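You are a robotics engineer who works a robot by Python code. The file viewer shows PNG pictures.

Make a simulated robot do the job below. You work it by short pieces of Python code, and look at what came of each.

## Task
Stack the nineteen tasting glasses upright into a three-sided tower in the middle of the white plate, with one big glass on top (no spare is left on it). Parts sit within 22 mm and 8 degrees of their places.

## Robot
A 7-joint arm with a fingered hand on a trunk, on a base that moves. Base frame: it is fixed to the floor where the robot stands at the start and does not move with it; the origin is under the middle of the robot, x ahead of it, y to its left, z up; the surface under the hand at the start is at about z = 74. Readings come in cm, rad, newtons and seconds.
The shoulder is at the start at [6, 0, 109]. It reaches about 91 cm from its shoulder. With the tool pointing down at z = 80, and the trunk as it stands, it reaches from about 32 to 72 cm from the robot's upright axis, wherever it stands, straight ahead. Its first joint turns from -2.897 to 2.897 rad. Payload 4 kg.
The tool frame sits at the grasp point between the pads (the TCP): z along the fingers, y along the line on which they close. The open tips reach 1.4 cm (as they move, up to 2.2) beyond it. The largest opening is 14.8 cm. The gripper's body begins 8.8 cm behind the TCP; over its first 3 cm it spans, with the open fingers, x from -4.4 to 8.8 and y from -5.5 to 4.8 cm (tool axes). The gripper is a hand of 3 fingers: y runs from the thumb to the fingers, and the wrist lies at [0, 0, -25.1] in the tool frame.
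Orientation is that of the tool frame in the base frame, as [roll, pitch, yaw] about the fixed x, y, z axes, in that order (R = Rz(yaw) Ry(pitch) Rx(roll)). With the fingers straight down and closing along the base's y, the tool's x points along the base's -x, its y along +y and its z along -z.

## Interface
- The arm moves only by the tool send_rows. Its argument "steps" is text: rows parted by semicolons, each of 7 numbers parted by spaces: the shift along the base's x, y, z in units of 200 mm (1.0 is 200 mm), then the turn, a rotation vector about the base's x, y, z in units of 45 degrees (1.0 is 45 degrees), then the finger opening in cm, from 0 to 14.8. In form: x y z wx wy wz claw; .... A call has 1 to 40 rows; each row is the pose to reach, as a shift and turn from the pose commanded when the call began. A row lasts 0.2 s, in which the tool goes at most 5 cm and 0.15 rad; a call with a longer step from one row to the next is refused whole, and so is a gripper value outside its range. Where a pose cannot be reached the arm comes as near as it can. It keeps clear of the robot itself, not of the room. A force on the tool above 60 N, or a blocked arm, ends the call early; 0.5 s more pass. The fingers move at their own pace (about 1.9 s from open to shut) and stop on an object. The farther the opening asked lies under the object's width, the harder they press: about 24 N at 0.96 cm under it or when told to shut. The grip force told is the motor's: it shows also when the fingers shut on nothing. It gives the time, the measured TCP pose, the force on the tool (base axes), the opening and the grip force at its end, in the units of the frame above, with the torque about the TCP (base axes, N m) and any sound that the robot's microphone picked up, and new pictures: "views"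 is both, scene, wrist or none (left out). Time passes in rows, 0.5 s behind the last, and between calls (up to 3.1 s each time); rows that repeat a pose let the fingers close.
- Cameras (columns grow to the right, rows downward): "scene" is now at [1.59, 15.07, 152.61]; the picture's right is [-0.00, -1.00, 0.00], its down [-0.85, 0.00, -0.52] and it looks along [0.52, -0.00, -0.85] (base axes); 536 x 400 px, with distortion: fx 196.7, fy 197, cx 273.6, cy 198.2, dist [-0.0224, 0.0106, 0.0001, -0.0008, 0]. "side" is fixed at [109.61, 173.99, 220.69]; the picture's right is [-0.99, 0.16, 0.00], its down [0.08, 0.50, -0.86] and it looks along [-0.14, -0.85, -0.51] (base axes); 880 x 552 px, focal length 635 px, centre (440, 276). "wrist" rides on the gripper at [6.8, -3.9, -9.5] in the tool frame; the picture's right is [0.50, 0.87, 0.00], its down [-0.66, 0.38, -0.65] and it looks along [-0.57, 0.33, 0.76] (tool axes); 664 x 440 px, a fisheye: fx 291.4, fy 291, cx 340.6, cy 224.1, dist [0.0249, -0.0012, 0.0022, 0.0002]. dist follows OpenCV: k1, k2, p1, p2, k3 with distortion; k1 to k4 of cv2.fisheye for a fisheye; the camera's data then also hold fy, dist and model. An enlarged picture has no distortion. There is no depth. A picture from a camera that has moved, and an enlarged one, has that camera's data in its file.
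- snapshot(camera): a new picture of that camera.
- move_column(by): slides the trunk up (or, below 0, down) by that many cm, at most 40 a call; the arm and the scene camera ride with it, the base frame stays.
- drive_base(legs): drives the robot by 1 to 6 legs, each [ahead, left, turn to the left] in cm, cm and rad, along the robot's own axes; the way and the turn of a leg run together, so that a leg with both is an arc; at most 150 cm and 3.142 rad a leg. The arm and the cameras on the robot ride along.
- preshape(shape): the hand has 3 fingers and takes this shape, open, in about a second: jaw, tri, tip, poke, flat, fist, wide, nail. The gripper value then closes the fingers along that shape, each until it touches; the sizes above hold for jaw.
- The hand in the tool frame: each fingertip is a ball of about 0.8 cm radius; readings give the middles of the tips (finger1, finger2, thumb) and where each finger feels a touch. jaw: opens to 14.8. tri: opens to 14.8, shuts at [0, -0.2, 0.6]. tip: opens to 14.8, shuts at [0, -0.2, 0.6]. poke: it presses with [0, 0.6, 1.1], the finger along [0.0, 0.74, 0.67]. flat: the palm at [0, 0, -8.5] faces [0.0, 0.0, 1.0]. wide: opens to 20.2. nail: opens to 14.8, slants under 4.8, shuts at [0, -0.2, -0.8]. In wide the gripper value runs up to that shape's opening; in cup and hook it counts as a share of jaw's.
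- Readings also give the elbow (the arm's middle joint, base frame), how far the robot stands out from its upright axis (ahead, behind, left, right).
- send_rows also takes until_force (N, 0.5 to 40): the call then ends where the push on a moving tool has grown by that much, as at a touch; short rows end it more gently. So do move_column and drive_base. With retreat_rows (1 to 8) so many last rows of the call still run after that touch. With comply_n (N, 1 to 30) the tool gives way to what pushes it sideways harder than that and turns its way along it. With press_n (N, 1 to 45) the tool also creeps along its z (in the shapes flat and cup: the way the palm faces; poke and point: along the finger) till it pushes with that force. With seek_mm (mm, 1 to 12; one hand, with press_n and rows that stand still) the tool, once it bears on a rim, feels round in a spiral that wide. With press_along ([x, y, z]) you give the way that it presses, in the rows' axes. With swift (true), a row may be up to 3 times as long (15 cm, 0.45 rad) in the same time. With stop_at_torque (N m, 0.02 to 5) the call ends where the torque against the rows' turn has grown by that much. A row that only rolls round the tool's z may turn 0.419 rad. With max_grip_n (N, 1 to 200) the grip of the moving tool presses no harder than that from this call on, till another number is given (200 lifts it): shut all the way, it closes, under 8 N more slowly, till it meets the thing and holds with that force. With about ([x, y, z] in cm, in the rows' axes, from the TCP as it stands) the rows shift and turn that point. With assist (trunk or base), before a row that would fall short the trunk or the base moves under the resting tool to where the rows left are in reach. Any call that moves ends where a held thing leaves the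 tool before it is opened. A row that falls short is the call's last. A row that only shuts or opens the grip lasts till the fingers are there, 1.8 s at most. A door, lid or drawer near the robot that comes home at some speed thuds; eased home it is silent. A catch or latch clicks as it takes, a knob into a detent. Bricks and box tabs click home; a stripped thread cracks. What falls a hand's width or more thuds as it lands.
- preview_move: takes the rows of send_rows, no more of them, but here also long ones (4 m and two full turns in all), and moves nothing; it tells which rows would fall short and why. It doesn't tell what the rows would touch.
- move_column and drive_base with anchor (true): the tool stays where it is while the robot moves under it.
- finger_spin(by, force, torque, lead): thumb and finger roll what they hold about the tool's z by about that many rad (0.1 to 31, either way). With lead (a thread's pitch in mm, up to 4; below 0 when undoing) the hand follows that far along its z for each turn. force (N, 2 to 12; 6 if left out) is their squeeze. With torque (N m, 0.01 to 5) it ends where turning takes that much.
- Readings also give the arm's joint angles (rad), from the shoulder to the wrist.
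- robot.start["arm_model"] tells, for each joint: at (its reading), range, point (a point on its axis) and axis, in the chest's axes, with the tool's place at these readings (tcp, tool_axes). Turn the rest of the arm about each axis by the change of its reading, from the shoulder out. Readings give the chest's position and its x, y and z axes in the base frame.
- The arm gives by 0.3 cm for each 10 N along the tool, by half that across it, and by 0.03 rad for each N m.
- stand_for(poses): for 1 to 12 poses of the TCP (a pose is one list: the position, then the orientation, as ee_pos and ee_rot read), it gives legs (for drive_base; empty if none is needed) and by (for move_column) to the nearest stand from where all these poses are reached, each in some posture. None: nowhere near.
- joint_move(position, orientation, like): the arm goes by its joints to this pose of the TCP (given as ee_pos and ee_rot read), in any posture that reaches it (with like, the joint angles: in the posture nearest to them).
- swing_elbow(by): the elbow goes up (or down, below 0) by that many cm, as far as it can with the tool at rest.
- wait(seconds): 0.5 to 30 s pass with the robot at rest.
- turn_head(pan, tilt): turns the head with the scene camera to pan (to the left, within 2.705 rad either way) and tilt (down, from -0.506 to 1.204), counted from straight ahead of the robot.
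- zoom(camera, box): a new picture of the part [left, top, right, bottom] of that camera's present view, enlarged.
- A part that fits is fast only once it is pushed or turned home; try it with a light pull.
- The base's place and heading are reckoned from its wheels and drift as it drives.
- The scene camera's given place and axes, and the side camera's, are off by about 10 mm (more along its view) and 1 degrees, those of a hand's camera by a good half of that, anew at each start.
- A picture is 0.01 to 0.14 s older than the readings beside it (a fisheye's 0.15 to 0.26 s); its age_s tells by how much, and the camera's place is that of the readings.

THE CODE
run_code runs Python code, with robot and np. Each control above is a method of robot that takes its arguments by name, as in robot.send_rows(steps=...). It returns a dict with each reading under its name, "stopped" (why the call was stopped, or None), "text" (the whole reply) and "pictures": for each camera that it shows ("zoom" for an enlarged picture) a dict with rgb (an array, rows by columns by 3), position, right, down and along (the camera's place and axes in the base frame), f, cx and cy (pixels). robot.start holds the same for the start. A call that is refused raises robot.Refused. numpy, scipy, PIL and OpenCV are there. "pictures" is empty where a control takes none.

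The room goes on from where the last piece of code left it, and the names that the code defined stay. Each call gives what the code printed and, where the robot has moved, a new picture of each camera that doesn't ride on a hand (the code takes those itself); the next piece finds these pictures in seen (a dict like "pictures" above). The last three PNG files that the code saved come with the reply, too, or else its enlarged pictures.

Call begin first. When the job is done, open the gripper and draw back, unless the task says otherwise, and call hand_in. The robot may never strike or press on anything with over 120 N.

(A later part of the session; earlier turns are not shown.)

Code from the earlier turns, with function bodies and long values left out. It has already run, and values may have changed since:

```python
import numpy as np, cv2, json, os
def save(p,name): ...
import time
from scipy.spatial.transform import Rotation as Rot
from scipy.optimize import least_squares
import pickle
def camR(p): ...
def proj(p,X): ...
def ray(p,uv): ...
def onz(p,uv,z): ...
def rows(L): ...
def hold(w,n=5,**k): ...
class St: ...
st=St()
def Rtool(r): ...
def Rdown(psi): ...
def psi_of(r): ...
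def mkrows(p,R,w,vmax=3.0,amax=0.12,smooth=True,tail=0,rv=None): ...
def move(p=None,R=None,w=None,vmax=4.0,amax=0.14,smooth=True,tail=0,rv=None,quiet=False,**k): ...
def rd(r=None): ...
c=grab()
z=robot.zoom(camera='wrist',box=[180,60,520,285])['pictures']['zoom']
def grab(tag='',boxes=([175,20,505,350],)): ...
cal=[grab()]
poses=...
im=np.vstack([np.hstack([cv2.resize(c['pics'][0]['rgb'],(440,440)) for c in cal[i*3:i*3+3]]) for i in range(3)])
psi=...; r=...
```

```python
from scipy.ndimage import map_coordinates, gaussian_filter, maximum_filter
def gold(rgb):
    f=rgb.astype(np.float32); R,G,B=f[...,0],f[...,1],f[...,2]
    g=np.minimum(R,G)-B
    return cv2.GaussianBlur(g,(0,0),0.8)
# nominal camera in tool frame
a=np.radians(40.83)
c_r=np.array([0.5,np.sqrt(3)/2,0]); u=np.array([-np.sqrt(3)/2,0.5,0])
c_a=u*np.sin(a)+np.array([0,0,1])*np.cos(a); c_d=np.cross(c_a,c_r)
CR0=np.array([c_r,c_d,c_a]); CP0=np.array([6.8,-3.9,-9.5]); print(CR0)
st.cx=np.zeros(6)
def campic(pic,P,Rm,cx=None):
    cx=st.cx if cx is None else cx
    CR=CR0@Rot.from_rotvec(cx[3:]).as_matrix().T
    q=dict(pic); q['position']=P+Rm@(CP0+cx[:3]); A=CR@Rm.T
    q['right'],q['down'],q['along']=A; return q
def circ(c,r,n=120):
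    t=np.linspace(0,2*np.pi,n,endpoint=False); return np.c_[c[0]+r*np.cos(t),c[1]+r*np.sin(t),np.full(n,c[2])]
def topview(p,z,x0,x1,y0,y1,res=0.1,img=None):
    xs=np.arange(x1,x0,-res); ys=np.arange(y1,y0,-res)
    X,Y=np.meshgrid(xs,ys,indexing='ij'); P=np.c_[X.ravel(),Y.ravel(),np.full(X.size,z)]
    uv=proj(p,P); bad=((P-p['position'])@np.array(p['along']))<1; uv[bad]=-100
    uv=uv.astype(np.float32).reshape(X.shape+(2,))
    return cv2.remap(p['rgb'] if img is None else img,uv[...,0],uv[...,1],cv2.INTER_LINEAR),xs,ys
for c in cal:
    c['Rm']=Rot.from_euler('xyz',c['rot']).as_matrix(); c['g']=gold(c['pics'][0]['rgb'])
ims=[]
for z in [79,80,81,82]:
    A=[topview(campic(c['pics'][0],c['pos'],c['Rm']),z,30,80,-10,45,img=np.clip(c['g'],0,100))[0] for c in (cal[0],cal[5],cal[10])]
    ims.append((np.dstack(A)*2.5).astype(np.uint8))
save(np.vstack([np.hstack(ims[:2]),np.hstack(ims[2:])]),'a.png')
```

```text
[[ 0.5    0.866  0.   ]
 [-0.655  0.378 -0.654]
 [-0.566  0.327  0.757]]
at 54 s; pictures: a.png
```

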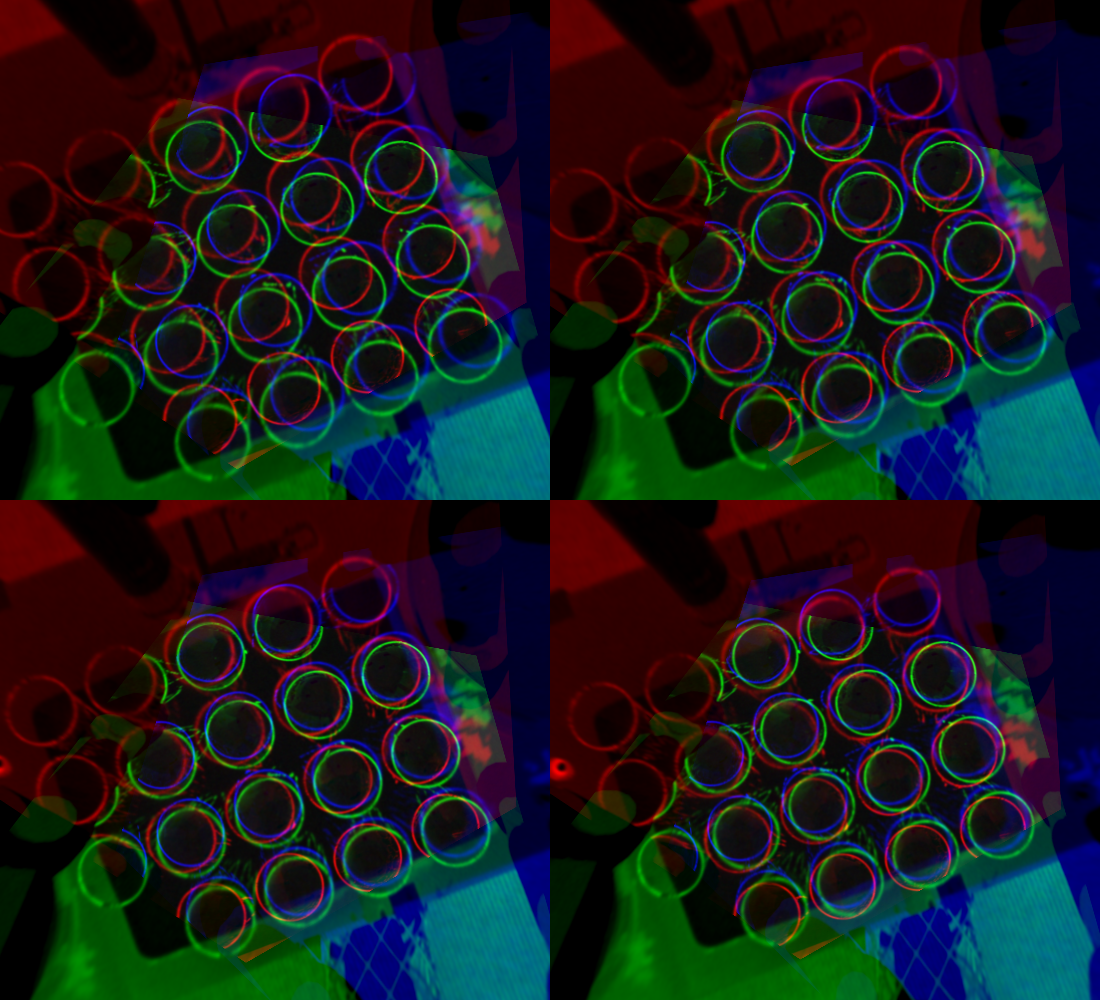

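```python
def ridge(g):
    return np.clip(g-cv2.GaussianBlur(g,(0,0),5),0,None)
def score_circle(p,gr,c,r,n=90):
    X=circ(c,r,n); uv=proj(p,X); H,W=gr.shape
    ok=(uv[:,0]>1)&(uv[:,0]<W-2)&(uv[:,1]>1)&(uv[:,1]<H-2)&(((X-p['position'])@p['along'])>1)
    v=map_coordinates(gr,[uv[:,1],uv[:,0]],order=1)*ok
    return v,ok
def search(p,gr,c,r,rng=1.5,step=0.1,rs=None):
    best=(-1,None,None); H,W=gr.shape
    d=np.arange(-rng,rng+1e-6,step); DX,DY=np.meshgrid(d,d,indexing='ij'); D=np.c_[DX.ravel(),DY.ravel(),np.zeros(DX.size)]
    for rr in (rs if rs is not None else [r]):
        X=(circ(c,rr,60)[None]+D[:,None]).reshape(-1,3); uv=proj(p,X)
        ok=(((X-p['position'])@p['along'])>1)
        v=(np.minimum(map_coordinates(gr,[uv[:,1],uv[:,0]],order=1),15)*ok).reshape(len(D),-1).mean(1)
        i=v.argmax()
        if v[i]>best[0]: best=(v[i],np.array(c)+D[i],rr)
    return best
def edgepts(p,gr,c,r,win=5,n=120,thr=6):
    X=circ(c,r,n); uv=proj(p,X); tg=np.roll(uv,-1,0)-np.roll(uv,1,0); tg/=np.linalg.norm(tg,axis=1)[:,None]; nr=np.c_[-tg[:,1],tg[:,0]]
    s=np.arange(-win,win+.01,0.25); P=uv[:,None]+nr[:,None]*s[None,:,None]; H,W=gr.shape
    V=map_coordinates(gr,[P[...,1],P[...,0]],order=1); out=[]
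    fr=((X-p['position'])@p['along'])>1
    for i in range(n):
        if not fr[i] or not(win+2<uv[i,0]<W-win-3 and win+2<uv[i,1]<H-win-3): continue
        v=V[i]; j=v.argmax()
        if v[j]<thr or j<2 or j>len(s)-3: continue
        m=v>0.4*v[j]; a=j;b=j
        while a>0 and m[a-1]: a-=1
        while b<len(s)-1 and m[b+1]: b+=1
        w=v[a:b+1]-0.4*v[j]; out.append(uv[i]+nr[i]*(w@s[a:b+1])/w.sum())
    return np.array(out).reshape(-1,2)
def cres(p,uv,c,r):
    # residual in pixels (approx) of points from the circle
    X=onz(p,uv,c[2]); d=X[:,:2]-np.array(c[:2]); n=np.linalg.norm(d,axis=1); u=d/n[:,None]
    Y=np.c_[c[0]+r*u[:,0],c[1]+r*u[:,1],np.full(len(u),c[2])]; T=np.c_[-u[:,1],u[:,0],np.zeros(len(u))]
    a=proj(p,Y); t=proj(p,Y+0.01*T)-a; t/=np.linalg.norm(t,axis=1)[:,None]
    e=uv-a; return e[:,0]*t[:,1]-e[:,1]*t[:,0]
# initial grid from the z=82 panel (offset 550,500; 0.1 cm/px)
px=[(905,600),(835,627),(762,655),(680,690),(602,715),(941,675),(865,704),(790,731),(712,760),(635,790),(970,750),(892,778),(817,806),(739,836),(662,866),(999,825),(922,856),(845,886),(770,916)]
G=np.array([[80-(v-500)/10,45-(u-550)/10,82] for u,v in px])
obs=[]
for k,c in enumerate(cal):
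    c['gr']=ridge(c['g']); p=campic(c['pics'][0],c['pos'],c['Rm'])
    for i in range(19):
        s,cc,rr=search(p,c['gr'],G[i],3.2,rng=1.6,rs=[3.1,3.2,3.3,3.4])
        if s>8:
            e=edgepts(p,c['gr'],cc,rr,win=6)
            if len(e)>60: obs.append((k,i,e))
print(len(obs))
def bundle(obs,G,x0=None,sp=0.08,sr=0.002):
    nv=len(cal)
    if x0 is None: x0=np.r_[np.zeros(6),82,3.25,G[:,:2].ravel(),np.zeros(6*nv)]
    def f(x):
        out=[];ps=[]
        for k,c in enumerate(cal):
            d=x[46+6*k:52+6*k]; ps.append(campic(c['pics'][0],c['pos']+d[:3],Rot.from_rotvec(d[3:]).as_matrix()@c['Rm'],x[:6]))
        for k,i,e in obs:
            rr=cres(ps[k],e[::3],[x[8+2*i],x[9+2*i],x[6]],x[7])/0.7
            out.append(np.sign(rr)*np.sqrt(2*(np.sqrt(1+rr**2)-1)))
        d=x[46:].reshape(-1,6); out.append((d[:,:3]/sp).ravel()); out.append((d[:,3:]/sr).ravel())
        out.append(x[:3]/0.6); out.append(x[3:6]/0.012)
        return np.concatenate(out)
    s=least_squares(f,x0,x_scale='jac',max_nfev=15); return s
t0=time.time(); s=bundle(obs,G); x=s.x; print(time.time()-t0,np.sqrt(np.mean(s.fun**2)),x[:8]); print(x[46:].reshape(-1,6))
```

```text
180
37.94935393333435 0.45988931956225565 [ 0.171 -0.711  0.007  0.006  0.006 -0.    79.828  3.46 ]
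[[ 0.01   0.087 -0.028 -0.     0.     0.   ]
 [-0.014 -0.01   0.028  0.     0.     0.001]
 [ 0.079  0.023 -0.044 -0.001 -0.001 -0.003]
 [-0.001 -0.095 -0.022  0.001 -0.     0.001]
 [ 0.101  0.028 -0.036  0.     0.001  0.002]
 [ 0.023 -0.085 -0.015 -0.    -0.001  0.002]
 [-0.017  0.07   0.026  0.    -0.001  0.001]
 [-0.042  0.053  0.011 -0.002  0.001 -0.   ]
 [ 0.003 -0.025 -0.031 -0.     0.002 -0.003]
 [-0.076  0.05  -0.098 -0.002 -0.     0.002]
 [-0.009 -0.048  0.02  -0.    -0.001 -0.   ]
 [-0.032 -0.031  0.142  0.     0.001 -0.002]
 [-0.026 -0.017  0.047 -0.001 -0.001 -0.001]]
at 54 s; pictures: none, as the robot has not moved
```

```python
def views(x):
    ps=[]
    for k,c in enumerate(cal):
        d=x[46+6*k:52+6*k]; ps.append(campic(c['pics'][0],c['pos']+d[:3],Rot.from_rotvec(d[3:]).as_matrix()@c['Rm'],x[:6]))
    return ps
ps=views(x); G=np.c_[x[8:46].reshape(-1,2),np.full(19,x[6])]
obs=[]
for k,c in enumerate(cal):
    for i in range(19):
        e=edgepts(ps[k],c['gr'],G[i],x[7],win=5)
        if len(e)>40:
            rr=cres(ps[k],e,G[i],x[7]); e=e[np.abs(rr)<2]
            if len(e)>40: obs.append((k,i,e))
s=bundle(obs,G,x); x=s.x; print(len(obs),np.sqrt(np.mean(s.fun**2)),x[:8], x[3:6]*1000)
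C=np.linalg.inv(s.jac.T@s.jac); print('sd',np.sqrt(np.diag(C))[:10])
ps=views(x); G=np.c_[x[8:46].reshape(-1,2),np.full(19,x[6])]; print(G[:,:2].T)
for k,c in enumerate(cal):
    d=x[46+6*k:52+6*k]; Pe=c['pos']+d[:3]; Re=Rot.from_rotvec(d[3:]).as_matrix()@c['Rm']
    pc=c['pics'][0]['position']-c['Rm']@CP0
    print(k,'est-read',d[:3],'est-cmd',Pe-c['cmd'][0],'est-cam',Pe-pc,'rot est-cmd',Rot.from_matrix(Re@c['cmd'][1].T).as_rotvec()*1000)
st.cx=x[:6].copy(); RG=x[7]; ZG=x[6]
def draw(p,circles,col=(0,255,0),img=None):
    im=(p['rgb'] if img is None else img).copy()
    for c,r in circles:
        X=circ(c,r,48); uv=proj(p,X); fr=((X-p['position'])@p['along'])>1
        for a in uv[fr]:
            if abs(a).max()<5000: cv2.circle(im,(int(round(a[0]*8)),int(round(a[1]*8))),8,col,-1,cv2.LINE_AA,3)
    return im
save(draw(ps[12],[(g,RG) for g in G]),'a.png')
```

```text
194 0.3744287729271647 [ 0.176 -0.711  0.006  0.006  0.005  0.    79.827  3.46 ] [6.208 5.46  0.012]
sd [0.052 0.055 0.599 0.001 0.001 0.004 0.606 0.013 0.073 0.08 ]
[[71.377 68.29  65.2   62.111 59.042 63.28  60.194 57.109 54.019 50.944 55.183 52.099 49.012 45.929 42.841 47.085 44.002 40.911 37.828]
 [ 8.636 16.732 24.827 32.928 41.028  5.544 13.646 21.739 29.837 37.939  2.456 10.555 18.651 26.754 34.863 -0.633  7.467 15.565 23.666]]
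0 est-read [ 0.009  0.086 -0.028] est-cmd [-0.071 -0.104  0.002] est-cam [-0.034 -0.144  0.031] rot est-cmd [ 0.123  0.365 -0.317]
1 est-read [-0.014 -0.01   0.027] est-cmd [ 0.096 -0.03   0.047] est-cam [-0.026 -0.04  -0.125] rot est-cmd [ 0.633  0.473 -0.016]
2 est-read [ 0.079  0.018 -0.046] est-cmd [-0.011  0.068  0.024] est-cam [ 0.093 -0.007  0.063] rot est-cmd [-0.549  0.184 -3.011]
3 est-read [ 0.003 -0.099 -0.021] est-cmd [-0.037 -0.029 -0.071] est-cam [-0.005 -0.055 -0.046] rot est-cmd [-3.966 -2.821 -3.613]
4 est-read [ 0.098  0.031 -0.038] est-cmd [-0.072 -0.099 -0.098] est-cam [-0.073 -0.147 -0.05 ] rot est-cmd [-3.18   1.508 -0.931]
5 est-read [ 0.023 -0.085 -0.014] est-cmd [ 0.023 -0.085 -0.014] est-cam [ 0.253 -0.132 -0.093] rot est-cmd [-0.395 -1.006  1.967]
6 est-read [-0.017  0.069  0.025] est-cmd [-0.017  0.069  0.025] est-cam [ 0.126 -0.037  0.079] rot est-cmd [ 0.085 -0.66   1.203]
7 est-read [-0.04   0.055  0.015] est-cmd [ 0.14  -0.015 -0.145] est-cam [ 0.132 -0.242 -0.016] rot est-cmd [-0.19  -3.105 -2.984]
8 est-read [ 0.003 -0.025 -0.033] est-cmd [ 0.193  0.045 -0.093] est-cam [ 0.062 -0.006 -0.016] rot est-cmd [-0.77   1.059  1.887]
9 est-read [-0.074  0.061 -0.095] est-cmd [-0.034  0.101 -0.095] est-cam [ 0.038  0.058 -0.043] rot est-cmd [-4.41   1.301  5.281]
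10 est-read [-0.007 -0.052  0.022] est-cmd [ 0.023  0.038 -0.058] est-cam [ 0.039 -0.027 -0.007] rot est-cmd [-3.392  1.475  2.037]
11 est-read [-0.034 -0.033  0.143] est-cmd [ 0.066  0.187 -0.017] est-cam [ 0.152 -0.055 -0.031] rot est-cmd [-1.079  4.741  3.91 ]
12 est-read [-0.028 -0.016  0.044] est-cmd [ 0.002  0.114 -0.086] est-cam [ 0.049  0.074 -0.042] rot est-cmd [-2.523 -1.922 -2.499]
at 54 s; pictures: a.png
```

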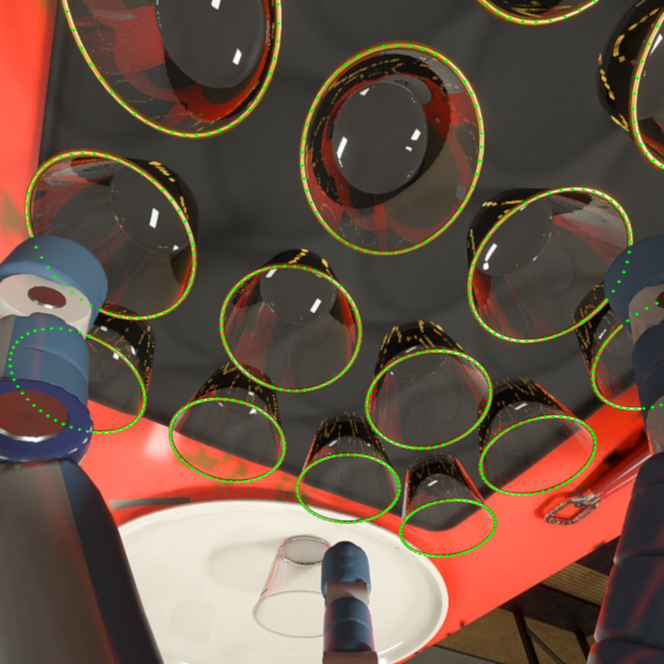

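```python
for p,a,tv in [([52,12,96],-1.2,[0.4,0,0]),([50,12,96],-1.2,[-0.35,0,0]),([54,14,96],-1.2,[0,0.35,0]),([54,14,96],-1.6,[0,-0.45,0]),([52,14,96],-0.2,[-0.25,0.4,0])]:
    r=move(p,Rot.from_rotvec(tv)*Rdown(a),tail=3); rd(); print(r['elbow'])
    c=grab(); c['Rm']=Rot.from_euler('xyz',c['rot']).as_matrix(); c['g']=gold(c['pics'][0]['rgb']); c['gr']=ridge(c['g']); cal.append(c)
r=move([52,10,98],Rdown(-1.2),tail=2); rd()
for k in range(13,len(cal)):
    c=cal[k]; p=campic(c['pics'][0],c['pos'],c['Rm'])
    for i in range(19):
        s_,cc,rr=search(p,c['gr'],G[i],RG,rng=0.8)
        if s_>8:
            e=edgepts(p,c['gr'],cc,rr,win=5)
            if len(e)>60:
                e=e[np.abs(cres(p,e,cc,rr))<3]; obs.append((k,i,e))
x=np.r_[x,np.zeros(6*(len(cal)-13))]
s=bundle(obs,G,x,sp=0.065); x=s.x; print(len(obs),np.sqrt(np.mean(s.fun**2)),x[:8], x[3:6]*1000)
C=np.linalg.inv(s.jac.T@s.jac); print('sd',np.sqrt(np.diag(C))[:10]); print(x[46:].reshape(-1,6)[13:])
save(np.hstack([cv2.resize(c['pics'][0]['rgb'],(300,300)) for c in cal[13:]]),'a.png')
```

```text
t 56.1 pos [52.03, 12.13, 96.02] rot [2.992, -0.368, 1.966] F [-0.1, -0.4, 0.0] w 14.74 gf 0.0 q [0.33, 0.552, 0.499, 1.787, 0.192, 0.827, -0.398]
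[26.05, -4.9, 137.04]
t 58.6 pos [50.17, 12.14, 95.95] rot [-3.011, 0.326, 1.963] F [-0.2, 0.4, 0.2] w 14.74 gf 0.1 q [-0.318, 0.565, 0.164, 1.674, -0.449, 1.115, 0.335]
[25.58, 7.34, 136.41]
t 60.5 pos [54.04, 14.18, 95.95] rot [-2.813, -0.124, 1.923] F [1.0, 0.0, 0.2] w 14.74 gf 0.1 q [-0.089, 0.859, 0.291, 1.161, -0.113, 1.484, -0.023]
[33.64, 3.41, 129.42]
t 63.2 pos [54.0, 14.2, 96.0] rot [2.69, -0.012, 1.543] F [0.3, -1.1, -0.5] w 14.74 gf 0.0 q [-0.417, 0.363, -0.059, 2.044, -0.421, 0.339, 0.768]
[20.08, 5.86, 140.02]
t 67.5 pos [52.03, 14.11, 95.95] rot [-2.801, -0.333, 2.886] F [0.3, -0.8, 0.0] w 14.74 gf 0.0 q [-0.11, 0.925, 0.464, 1.122, -0.401, 1.651, -0.81]
[34.6, 4.97, 127.68]
t 70.4 pos [52.05, 10.02, 97.98] rot [-3.136, -0.003, 1.943] F [-1.2, -0.1, 0.7] w 14.74 gf 0.1 q [0.024, 0.487, 0.314, 1.7, -0.173, 0.988, -0.023]
254 0.36934473988738714 [ 0.182 -0.725 -0.502  0.006  0.006 -0.    80.326  3.462] [ 6.365  5.536 -0.422]
sd [0.035 0.031 0.08  0.001 0.    0.002 0.085 0.01  0.053 0.04 ]
[[ 0.037  0.012 -0.047 -0.     0.001  0.002]
 [-0.078  0.011 -0.026 -0.    -0.    -0.001]
 [ 0.009  0.003 -0.01   0.001  0.001 -0.001]
 [-0.004  0.054 -0.019 -0.    -0.    -0.001]
 [ 0.021 -0.044  0.029 -0.     0.    -0.   ]]
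at 70 s; pictures: scene, side, a.png
```

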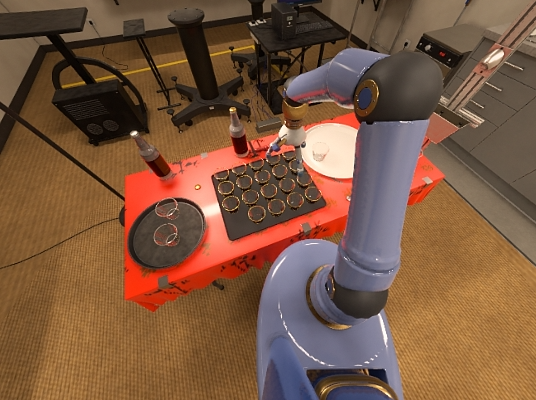

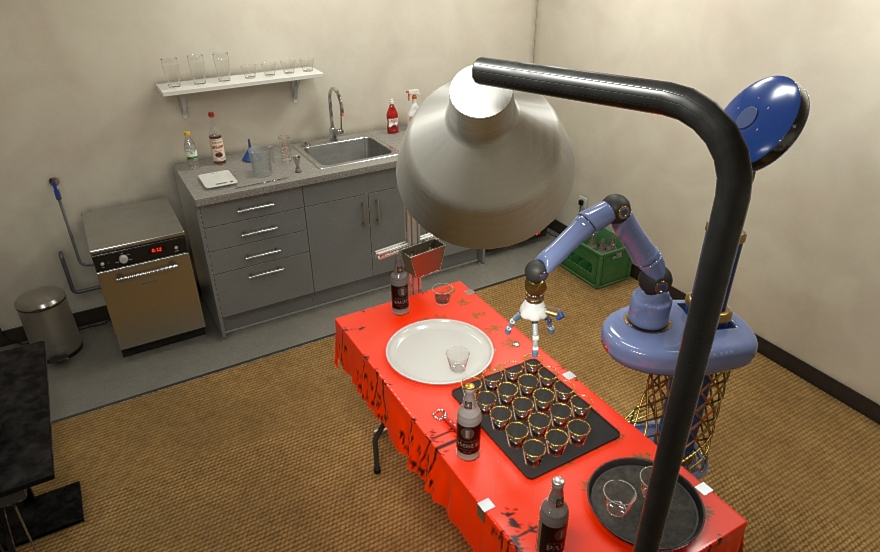

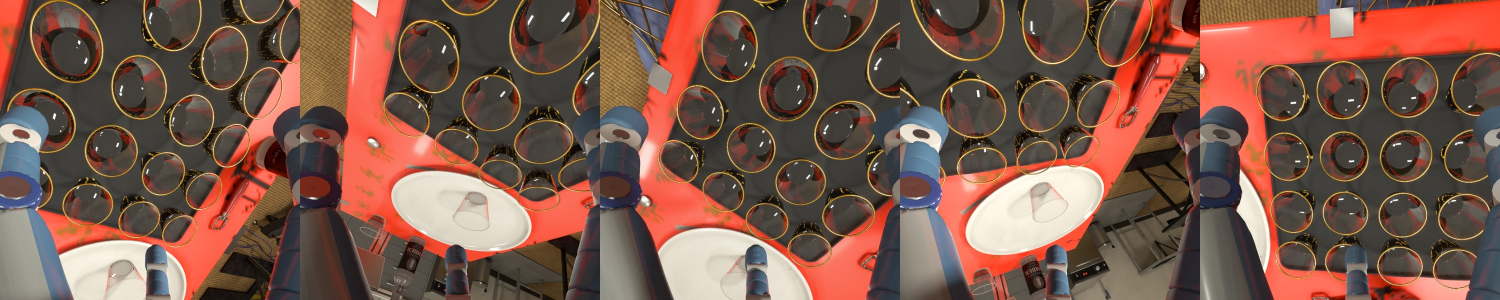

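```python
st.cx=x[:6].copy(); RG=x[7]; ZG=x[6]; G=np.c_[x[8:46].reshape(-1,2),np.full(19,x[6])]; XB=x.copy(); PS=views(x)
sz=robot.zoom(camera='side',box=[460,340,610,480])['pictures']['zoom']
gr=ridge(gold(sz['rgb']))
def sidecam(p,d):
    q=dict(p); q['position']=np.array(p['position'])+d[:3]; A=camR(p)@Rot.from_rotvec(d[3:]).as_matrix().T
    q['right'],q['down'],q['along']=A; return q
# coarse: common shift
best=(-1,None)
Xall=np.vstack([circ(g,RG,24) for g in G]); uv=proj(sz,Xall); grs=cv2.GaussianBlur(gr,(0,0),2)
for du in range(-90,91,2):
    for dv in range(-90,91,2):
        v=map_coordinates(grs,[uv[:,1]+dv,uv[:,0]+du],order=1).mean()
        if v>best[0]: best=(v,du,dv)
print(best)
q=dict(sz); q['cx']+=best[1]; q['cy']+=best[2]
E=[]
for g in G:
    s_,cc,rr=search(q,gr,g,RG,rng=0.8); e=edgepts(q,gr,cc,RG,win=4); E.append(e[np.abs(cres(q,e,cc,RG))<2.5])
def f(d): return np.concatenate([cres(sidecam(sz,d),e[::2],g,RG) for e,g in zip(E,G)]+[d[:3]/1.5,d[3:]/0.02])
d0=least_squares(lambda d:np.r_[(proj(sidecam(sz,d),G)-proj(q,G)).ravel(),d[:3]/1,d[3:]/0.02],np.zeros(6)).x
s=least_squares(f,d0,loss='soft_l1',x_scale='jac'); st.sd=s.x; print(s.x,np.sqrt(np.mean(s.fun**2)))
save(draw(sidecam(sz,st.sd),[(g,RG) for g in G]),'a.png')
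def side(box): return sidecam(robot.zoom(camera='side',box=list(box))['pictures']['zoom'],st.sd)
pz=side([378,305,502,395]); save(pz,'b.png')
pickle.dump(dict(cx=st.cx,sd=st.sd,G=G,RG=RG),open('cal.pkl','wb'))
c=cal[6]; save(c['pics'][0],'c.png')
```

```text
(np.float32(19.130013), -2, 12)
[-0.89  -0.674 -0.91  -0.006 -0.001  0.   ] 0.28117370239219824
at 70 s; pictures: a.png, b.png, c.png
```

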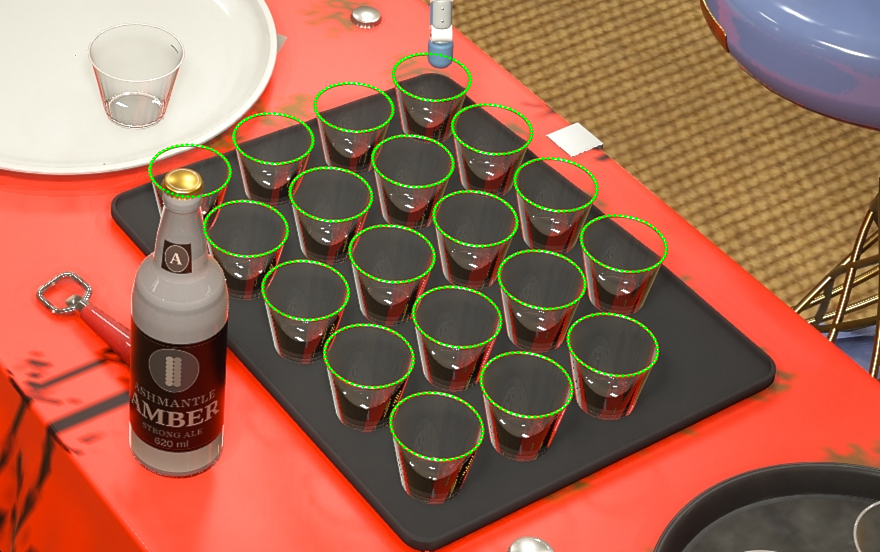

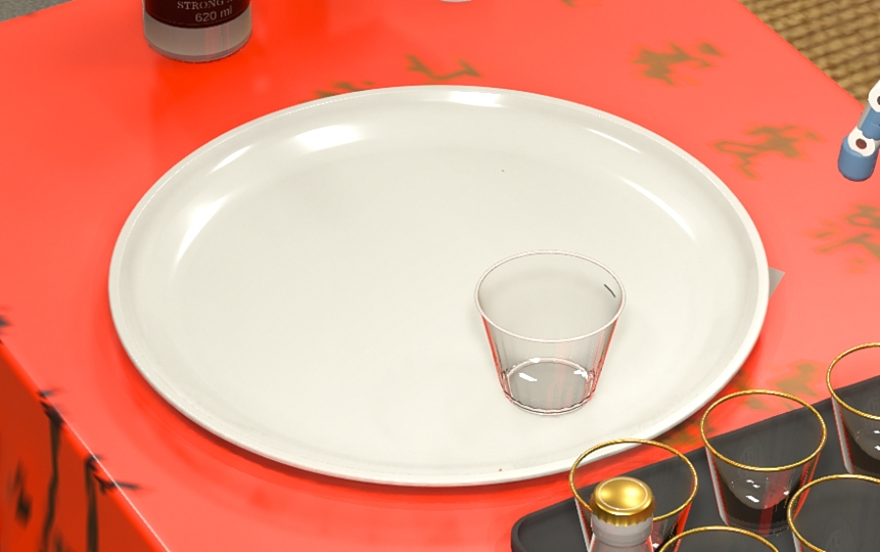

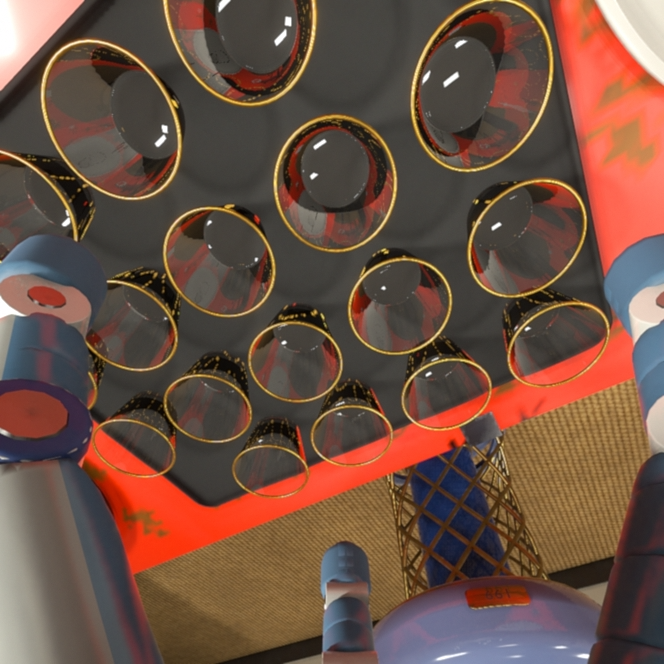

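```python
def plate_edges(p,c,r,win=14,n=240):
    im=cv2.GaussianBlur(p['rgb'].astype(np.float32),(0,0),0.8)
    red=im[...,0]-im[...,1]; B=im[...,1]
    X=circ(c,r,n); uv=proj(p,X); o=proj(p,circ(c,r+0.3,n))-uv
    tg=np.roll(uv,-1,0)-np.roll(uv,1,0); tg/=np.linalg.norm(tg,axis=1)[:,None]; nr=np.c_[-tg[:,1],tg[:,0]]; nr*=np.sign((nr*o).sum(1))[:,None]
    s=np.arange(-win,win+.01,0.25); P=uv[:,None]+nr[:,None]*s[None,:,None]; H,W=red.shape
    V=map_coordinates(red,[P[...,1],P[...,0]],order=1); U=map_coordinates(B,[P[...,1],P[...,0]],order=1); out=[]
    fr=((X-p['position'])@p['along'])>1
    for i in range(n):
        if not fr[i] or not(win+2<uv[i,0]<W-win-3 and win+2<uv[i,1]<H-win-3): continue
        v=V[i]
        if v[0]>30 or U[i,0]<150 or v[-1]<100: continue
        t=0.5*(v[-1]+v[0]); j=np.argmax(v>t); out.append(uv[i]+nr[i]*(s[j-1]+0.25*(t-v[j-1])/(v[j]-v[j-1])))
    return np.array(out).reshape(-1,2)
pts=onz(pz,[[108,285],[770,280],[440,85],[440,486]],76); c0=np.r_[pts[:,:2].mean(0),76]; r0=np.linalg.norm(pts[0]-pts[1])/2; print(c0,r0)
VP=[pz,PS[12],PS[14],PS[16],PS[9],PS[10]]
y=np.r_[c0,r0]
for it in range(3):
    E=[plate_edges(p,y[:3],y[3],win=16 if it==0 else 6) for p in VP]
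    s=least_squares(lambda y:np.concatenate([cres(p,e,y[:3],y[3]) for p,e in zip(VP,E) if len(e)>5]),y,loss='soft_l1'); y=s.x
    print([len(e) for e in E],y,np.sqrt(np.mean(s.fun**2)))
PL=y.copy()
tz=side([575,450,715,552]); save(tz,'a.png')
bz=side([435,335,485,380]); save(bz,'b.png')
save(cv2.resize(np.hstack([PS[16]['rgb'][300:600,150:600],PS[10]['rgb'][340:640,214:664]]),None,fx=1.6,fy=1.6,interpolation=cv2.INTER_CUBIC),'c.png')
```

```text
[ 78.062 -17.257  76.   ] 20.28748012555082
[223, 55, 149, 162, 198, 91] [ 78.115 -17.354  76.433  20.317] 1.8918189583394631
[223, 77, 193, 209, 210, 102] [ 78.104 -17.319  76.463  20.316] 0.86540319949153
[223, 77, 193, 207, 210, 102] [ 78.104 -17.319  76.463  20.316] 0.8626877561752251
at 70 s; pictures: a.png, b.png, c.png
```

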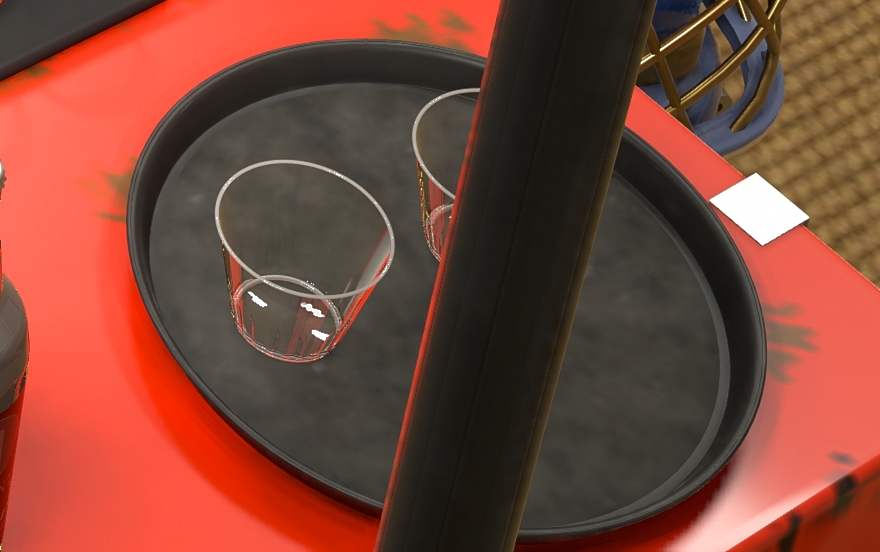

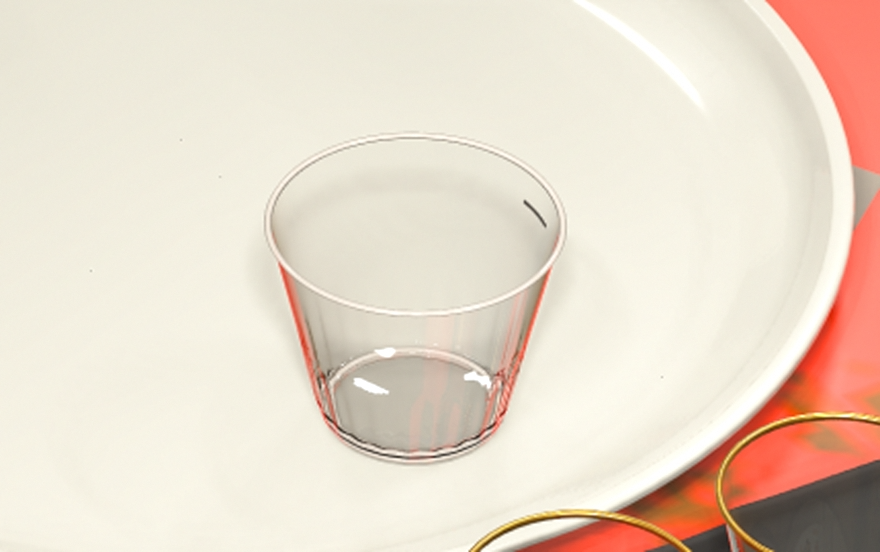

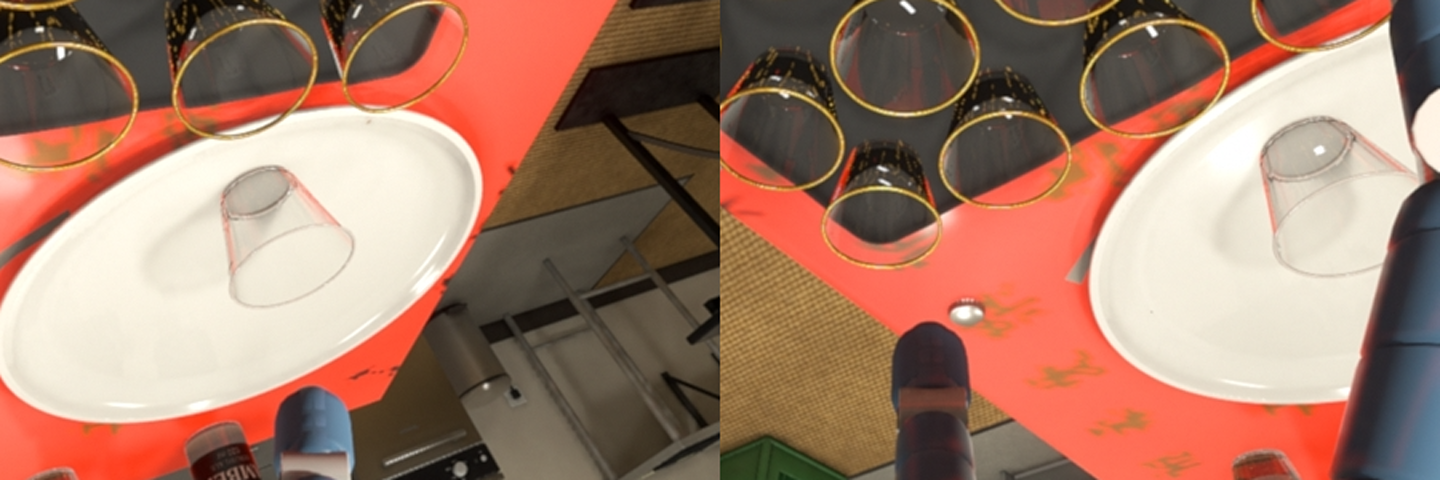

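```python
e1=np.array([[266,224],[565,224],[415,135],[415,314.]]); e2=np.array([[229,280],[354,246],[305,224],[268,306.]])/1.6+[150,300]
s=least_squares(lambda y:np.r_[cres(bz,e1,y[:3],y[3]),cres(PS[16],e2,y[:3],y[3])],[73,-7,82,4.3]); BG=s.x; print('plate glass rim',BG,s.fun)
eb=np.array([[415,463],[326,425],[503,425.]])
s=least_squares(lambda y:cres(bz,eb,[BG[0],BG[1],y[0]],y[1]),[75,2.7]); print('base z,r',s.x,s.fun)
et=np.array([[217,215],[393,245],[285,161],[327,297.]])
for z in [81.3,82,82.5]:
    s=least_squares(lambda y:cres(tz,et,[y[0],y[1],z],y[2]),[41,62,4.3]); print('tray glass',z,s.x,onz(tz,[[287,319]],74.5))
# table frame
ex=G[0,:2]-G[15,:2]; ex/=np.linalg.norm(ex); TH=np.arctan2(ex[1],ex[0]); print('mat angle',TH)
T=lambda P:(np.atleast_2d(P)[:,:2])@np.array([[np.cos(TH),-np.sin(TH)],[np.sin(TH),np.cos(TH)]])
sf=sidecam(seen['side'],st.sd)
print('table corners',T(onz(sf,[[335,318],[459,282],[746,521]],74)))
print('glasses',T(G).T); print('plate',T(PL[:3]),'big',T(BG[:3]))
print('bottles',T(onz(sf,[[400,311],[468,455],[443,302]],74)), 'cap',T(onz(sf,[[515,344]],74.3)))
mz=side([455,355,505,470]); save(mz,'a.png')
r=robot.turn_head(pan=-0.75,tilt=0.75); save(r['pictures']['scene'],'b.png')
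r=robot.turn_head(pan=0.2,tilt=1.2); save(r['pictures']['scene'],'c.png'); print(r['stands out'])
```

```text
plate glass rim [73.077 -7.241 81.383  4.378] [-0.374 -0.325  0.783  0.854 -0.275 -0.324 -0.627 -0.316]
base z,r [74.734  2.831] [-0.121  0.812 -0.703]
tray glass 81.3 [40.874 61.739  4.33 ] [[40.846 61.746 74.5  ]]
tray glass 82 [41.217 62.303  4.309] [[40.846 61.746 74.5  ]]
tray glass 82.5 [41.462 62.706  4.293] [[40.846 61.746 74.5  ]]
mat angle 0.3650629846513624
table corners [[ 91.683 -87.2  ]
 [ 32.281 -86.185]
 [ 32.064  63.726]]
glasses [[ 69.767  69.771  69.773  69.773  69.794  61.096  61.103  61.105  61.105  61.122  52.424  52.432  52.436  52.444  52.451  43.754  43.761  43.763  43.77 ]
 [-17.417  -8.748  -0.078   8.594  17.262 -17.418  -8.745  -0.08    8.59   17.263 -17.418  -8.747  -0.077   8.597  17.277 -17.417  -8.746  -0.073   8.599]]
plate [[ 66.774 -44.061]] big [[ 65.676 -32.853]]
bottles [[ 66.162 -78.343]
 [ 84.975   4.582]
 [ 47.047 -75.298]] cap [[ 38.619 -34.7  ]]
[59.7, 28.5, 34.0, 26.1]
at 74 s; pictures: scene, side, a.png, b.png, c.png
```

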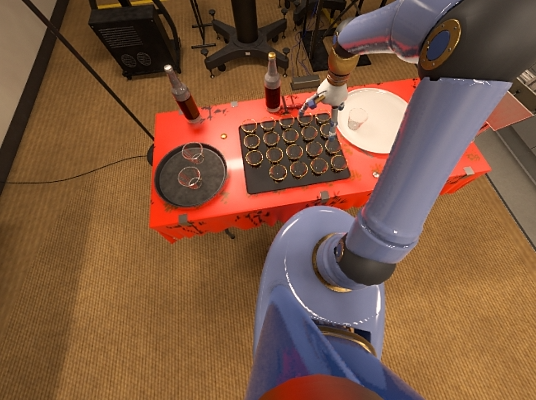

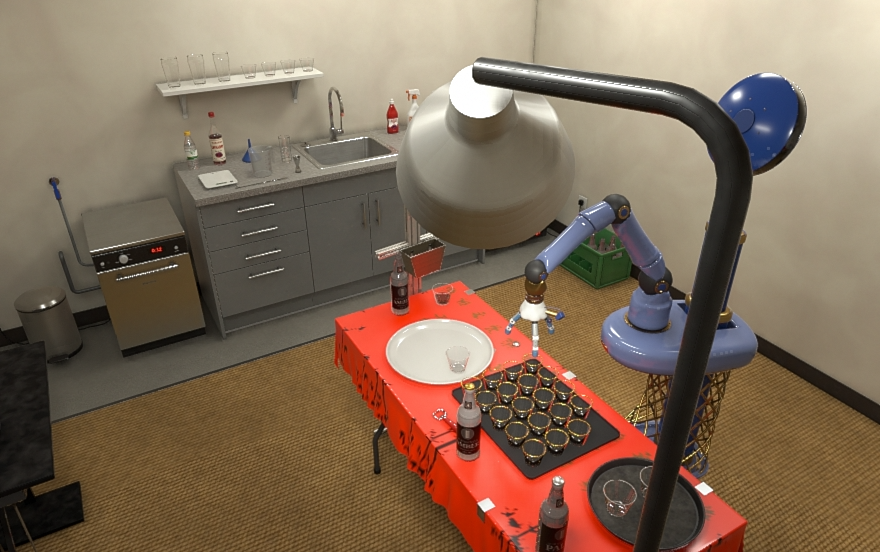

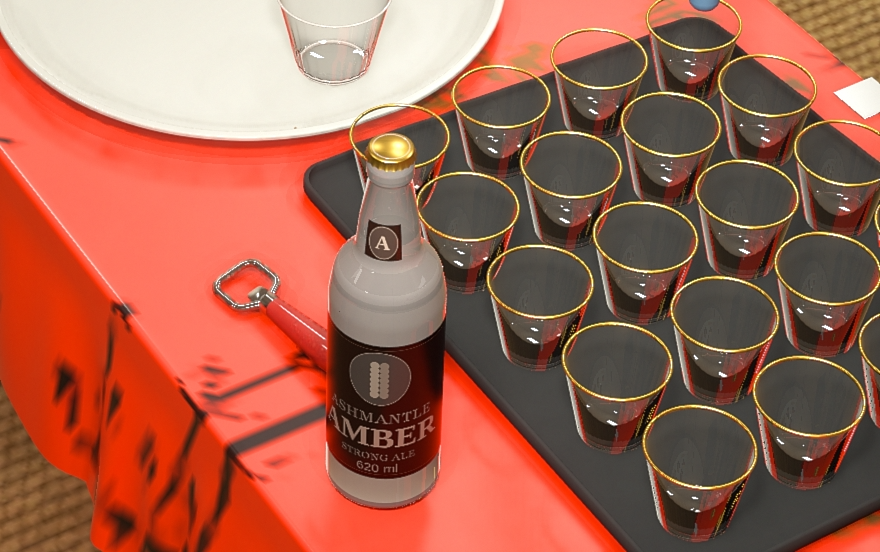

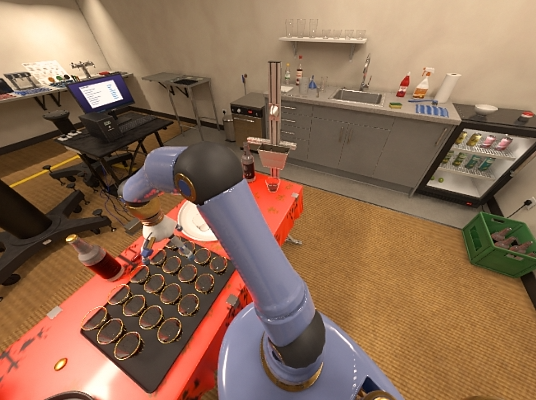

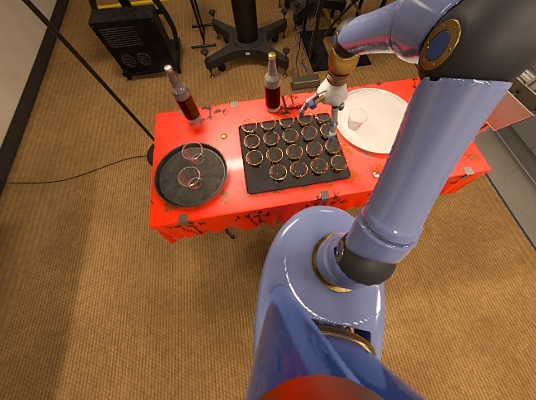

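```python
def wz(box=(175,20,505,350)):
    r=st.r; z=robot.zoom(camera='wrist',box=[int(b) for b in box])['pictures']['zoom']
    Rm=Rtool(r).as_matrix(); P=0.5*(np.array(r['ee_pos'])+st.p)
    return campic(z,P,Rm)
def wfull():
    r=st.r; z=robot.snapshot(camera='wrist')['pictures']['wrist']
    return campic(z,0.5*(np.array(r['ee_pos'])+st.p),Rtool(r).as_matrix())
def wzat(X,half=60):
    f=wfull(); u,v=proj(f,X)[0]
    u=np.clip(u,half,663-half); v=np.clip(v,half,439-half)
    return wz((u-half,v-half,u+half,v+half))
r=move([36,48,98],Rdown(0.6),tail=3); rd()
t1=wzat([36,60,79],75); save(t1,'a.png')
r=move([68,-5,98],Rdown(-1.0),tail=3,vmax=4.5); rd()
t2=wzat([73,-7.2,79],50); save(t2,'b.png')
dz=side([425,275,462,310]); save(dz,'c.png')
```

```text
t 78.2 pos [36.02, 48.17, 97.98] rot [-3.135, 0.002, -2.544] F [0.0, -0.2, 0.6] w 14.74 gf 0.0 q [-0.625, 0.855, 0.723, 1.218, -0.557, 1.265, -0.834]
t 83.1 pos [68.05, -4.95, 97.99] rot [-3.14, 0.001, 2.14] F [0.2, -0.2, -0.1] w 14.74 gf 0.0 q [0.199, 0.986, 0.312, 0.801, -0.265, 1.384, -0.541]
at 83 s; pictures: scene, side, a.png, b.png, c.png
```

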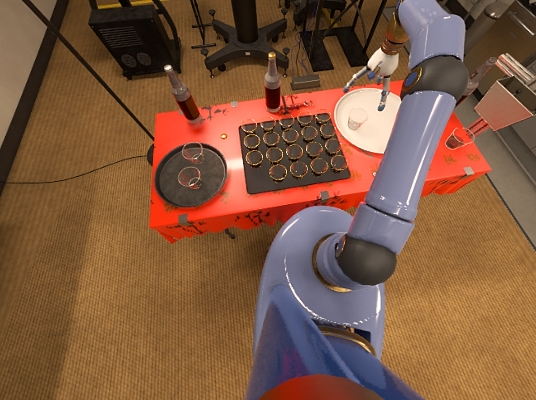

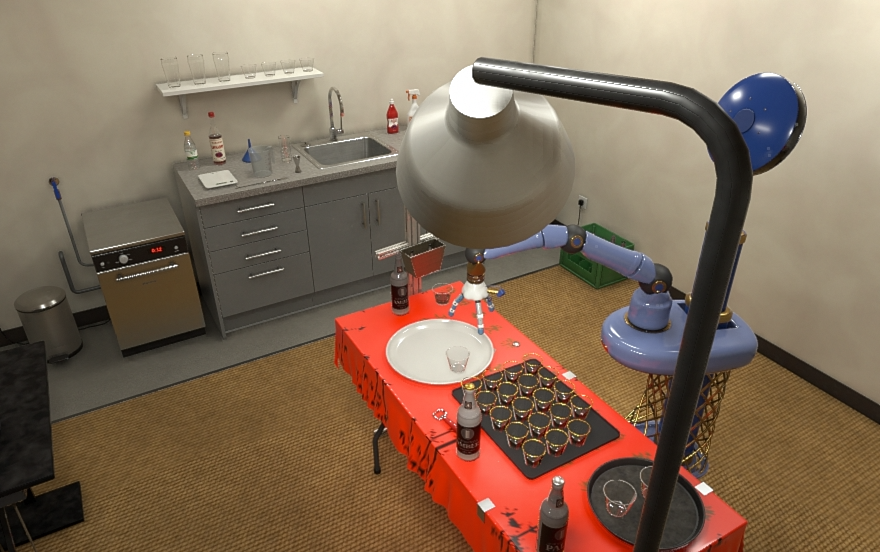

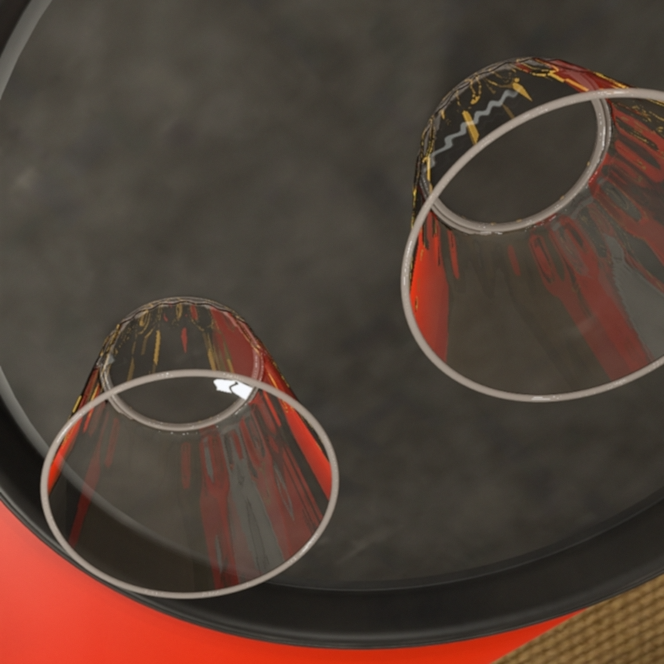

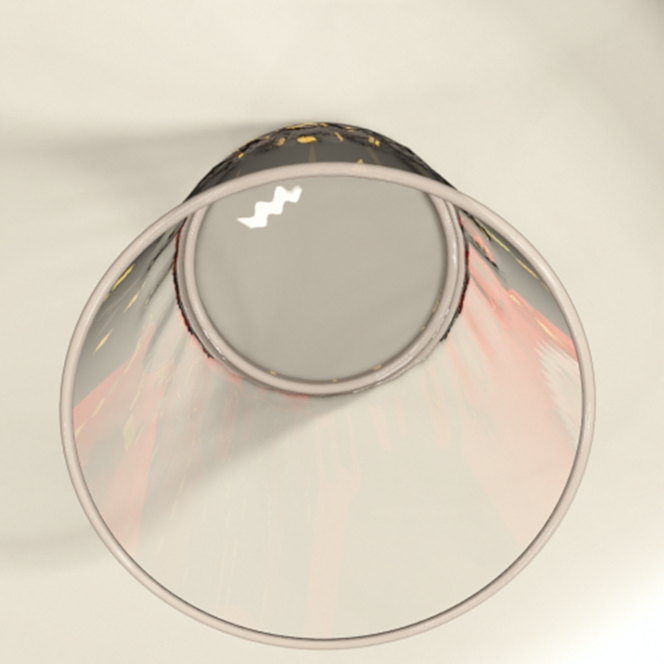

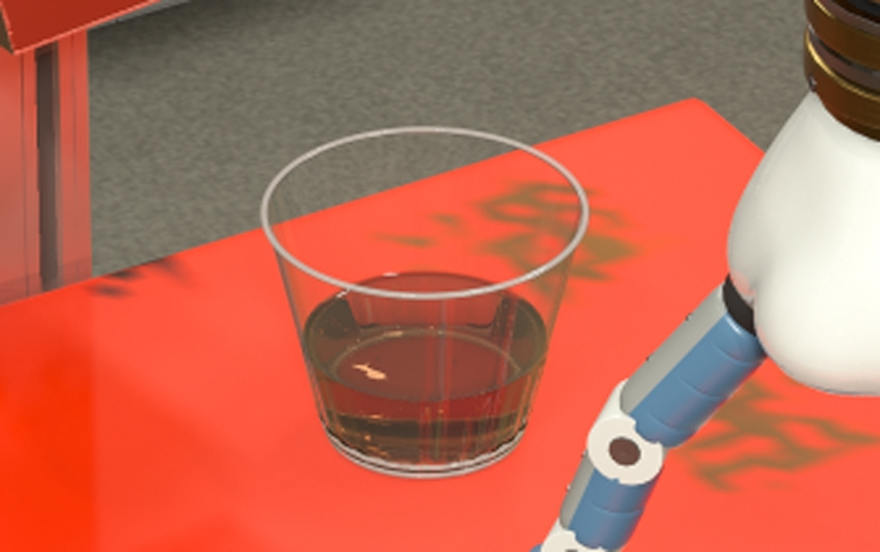

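```python
eA=np.array([[44.5,490],[335,480],[190,373.5],[190,595.]]); e3=np.array([[66.5,420],[588,400],[328,169],[328,642.5]])
s=least_squares(lambda y:np.r_[cres(t1,eA,y[:3],y[3]),cres(tz,et,y[:3],y[3])],[41,62,81.3,4.3]); print('tray A',s.x,s.fun); TA=s.x
s=least_squares(lambda y:np.r_[cres(t2,e3,y[:3],y[3]),cres(bz,e1,y[:3],y[3])],BG); print('plate glass',s.x,s.fun); BG=s.x
ed=np.array([[264.5,212],[586,212],[425,128.5],[425,296.]])
s=least_squares(lambda y:cres(dz,ed,[y[0],y[1],80.8],y[2]),[71,-52,4.3]); print('drink',s.x,s.fun)
eB=np.array([[405,290],[535,398],[640,93],[470,150.]])
s=least_squares(lambda y:cres(t1,eB,[y[0],y[1],TA[2]],y[2]),[30,58,4.3]); print('tray B',s.x,s.fun); TB=s.x
# chest extents
r=move([50,0,100],Rdown(-2.6),tail=3); rd(); print(r['stands out'])
f=wfull(); save(cv2.resize(f['rgb'],None,fx=1.6,fy=1.6,interpolation=cv2.INTER_CUBIC),'a.png'); fA=f
cz=side([590,280,770,500]); save(cz,'b.png')
```

```text
tray A [40.803 61.7   81.236  4.329] [ 0.466 -0.579  0.163  0.102 -0.886  0.816 -0.161  0.025]
plate glass [73.142 -7.373 81.356  4.327] [ 0.009  0.204  2.708 -0.672  0.777 -5.105  1.352 -1.977]
drink [ 70.991 -53.608   4.322] [ 0.243  0.242 -0.477 -0.461]
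tray B [28.764 58.716  4.336] [ 1.104 -0.595  0.626 -1.442]
t 87.4 pos [50.07, -0.01, 99.84] rot [-3.135, 0.003, 0.541] F [-0.1, 0.6, -0.7] w 14.74 gf 0.0 q [0.04, 0.363, 0.051, 1.803, -0.017, 0.981, 1.045]
[59.2, 28.5, 34.0, 26.1]
at 87 s; pictures: scene, side, a.png, b.png
```

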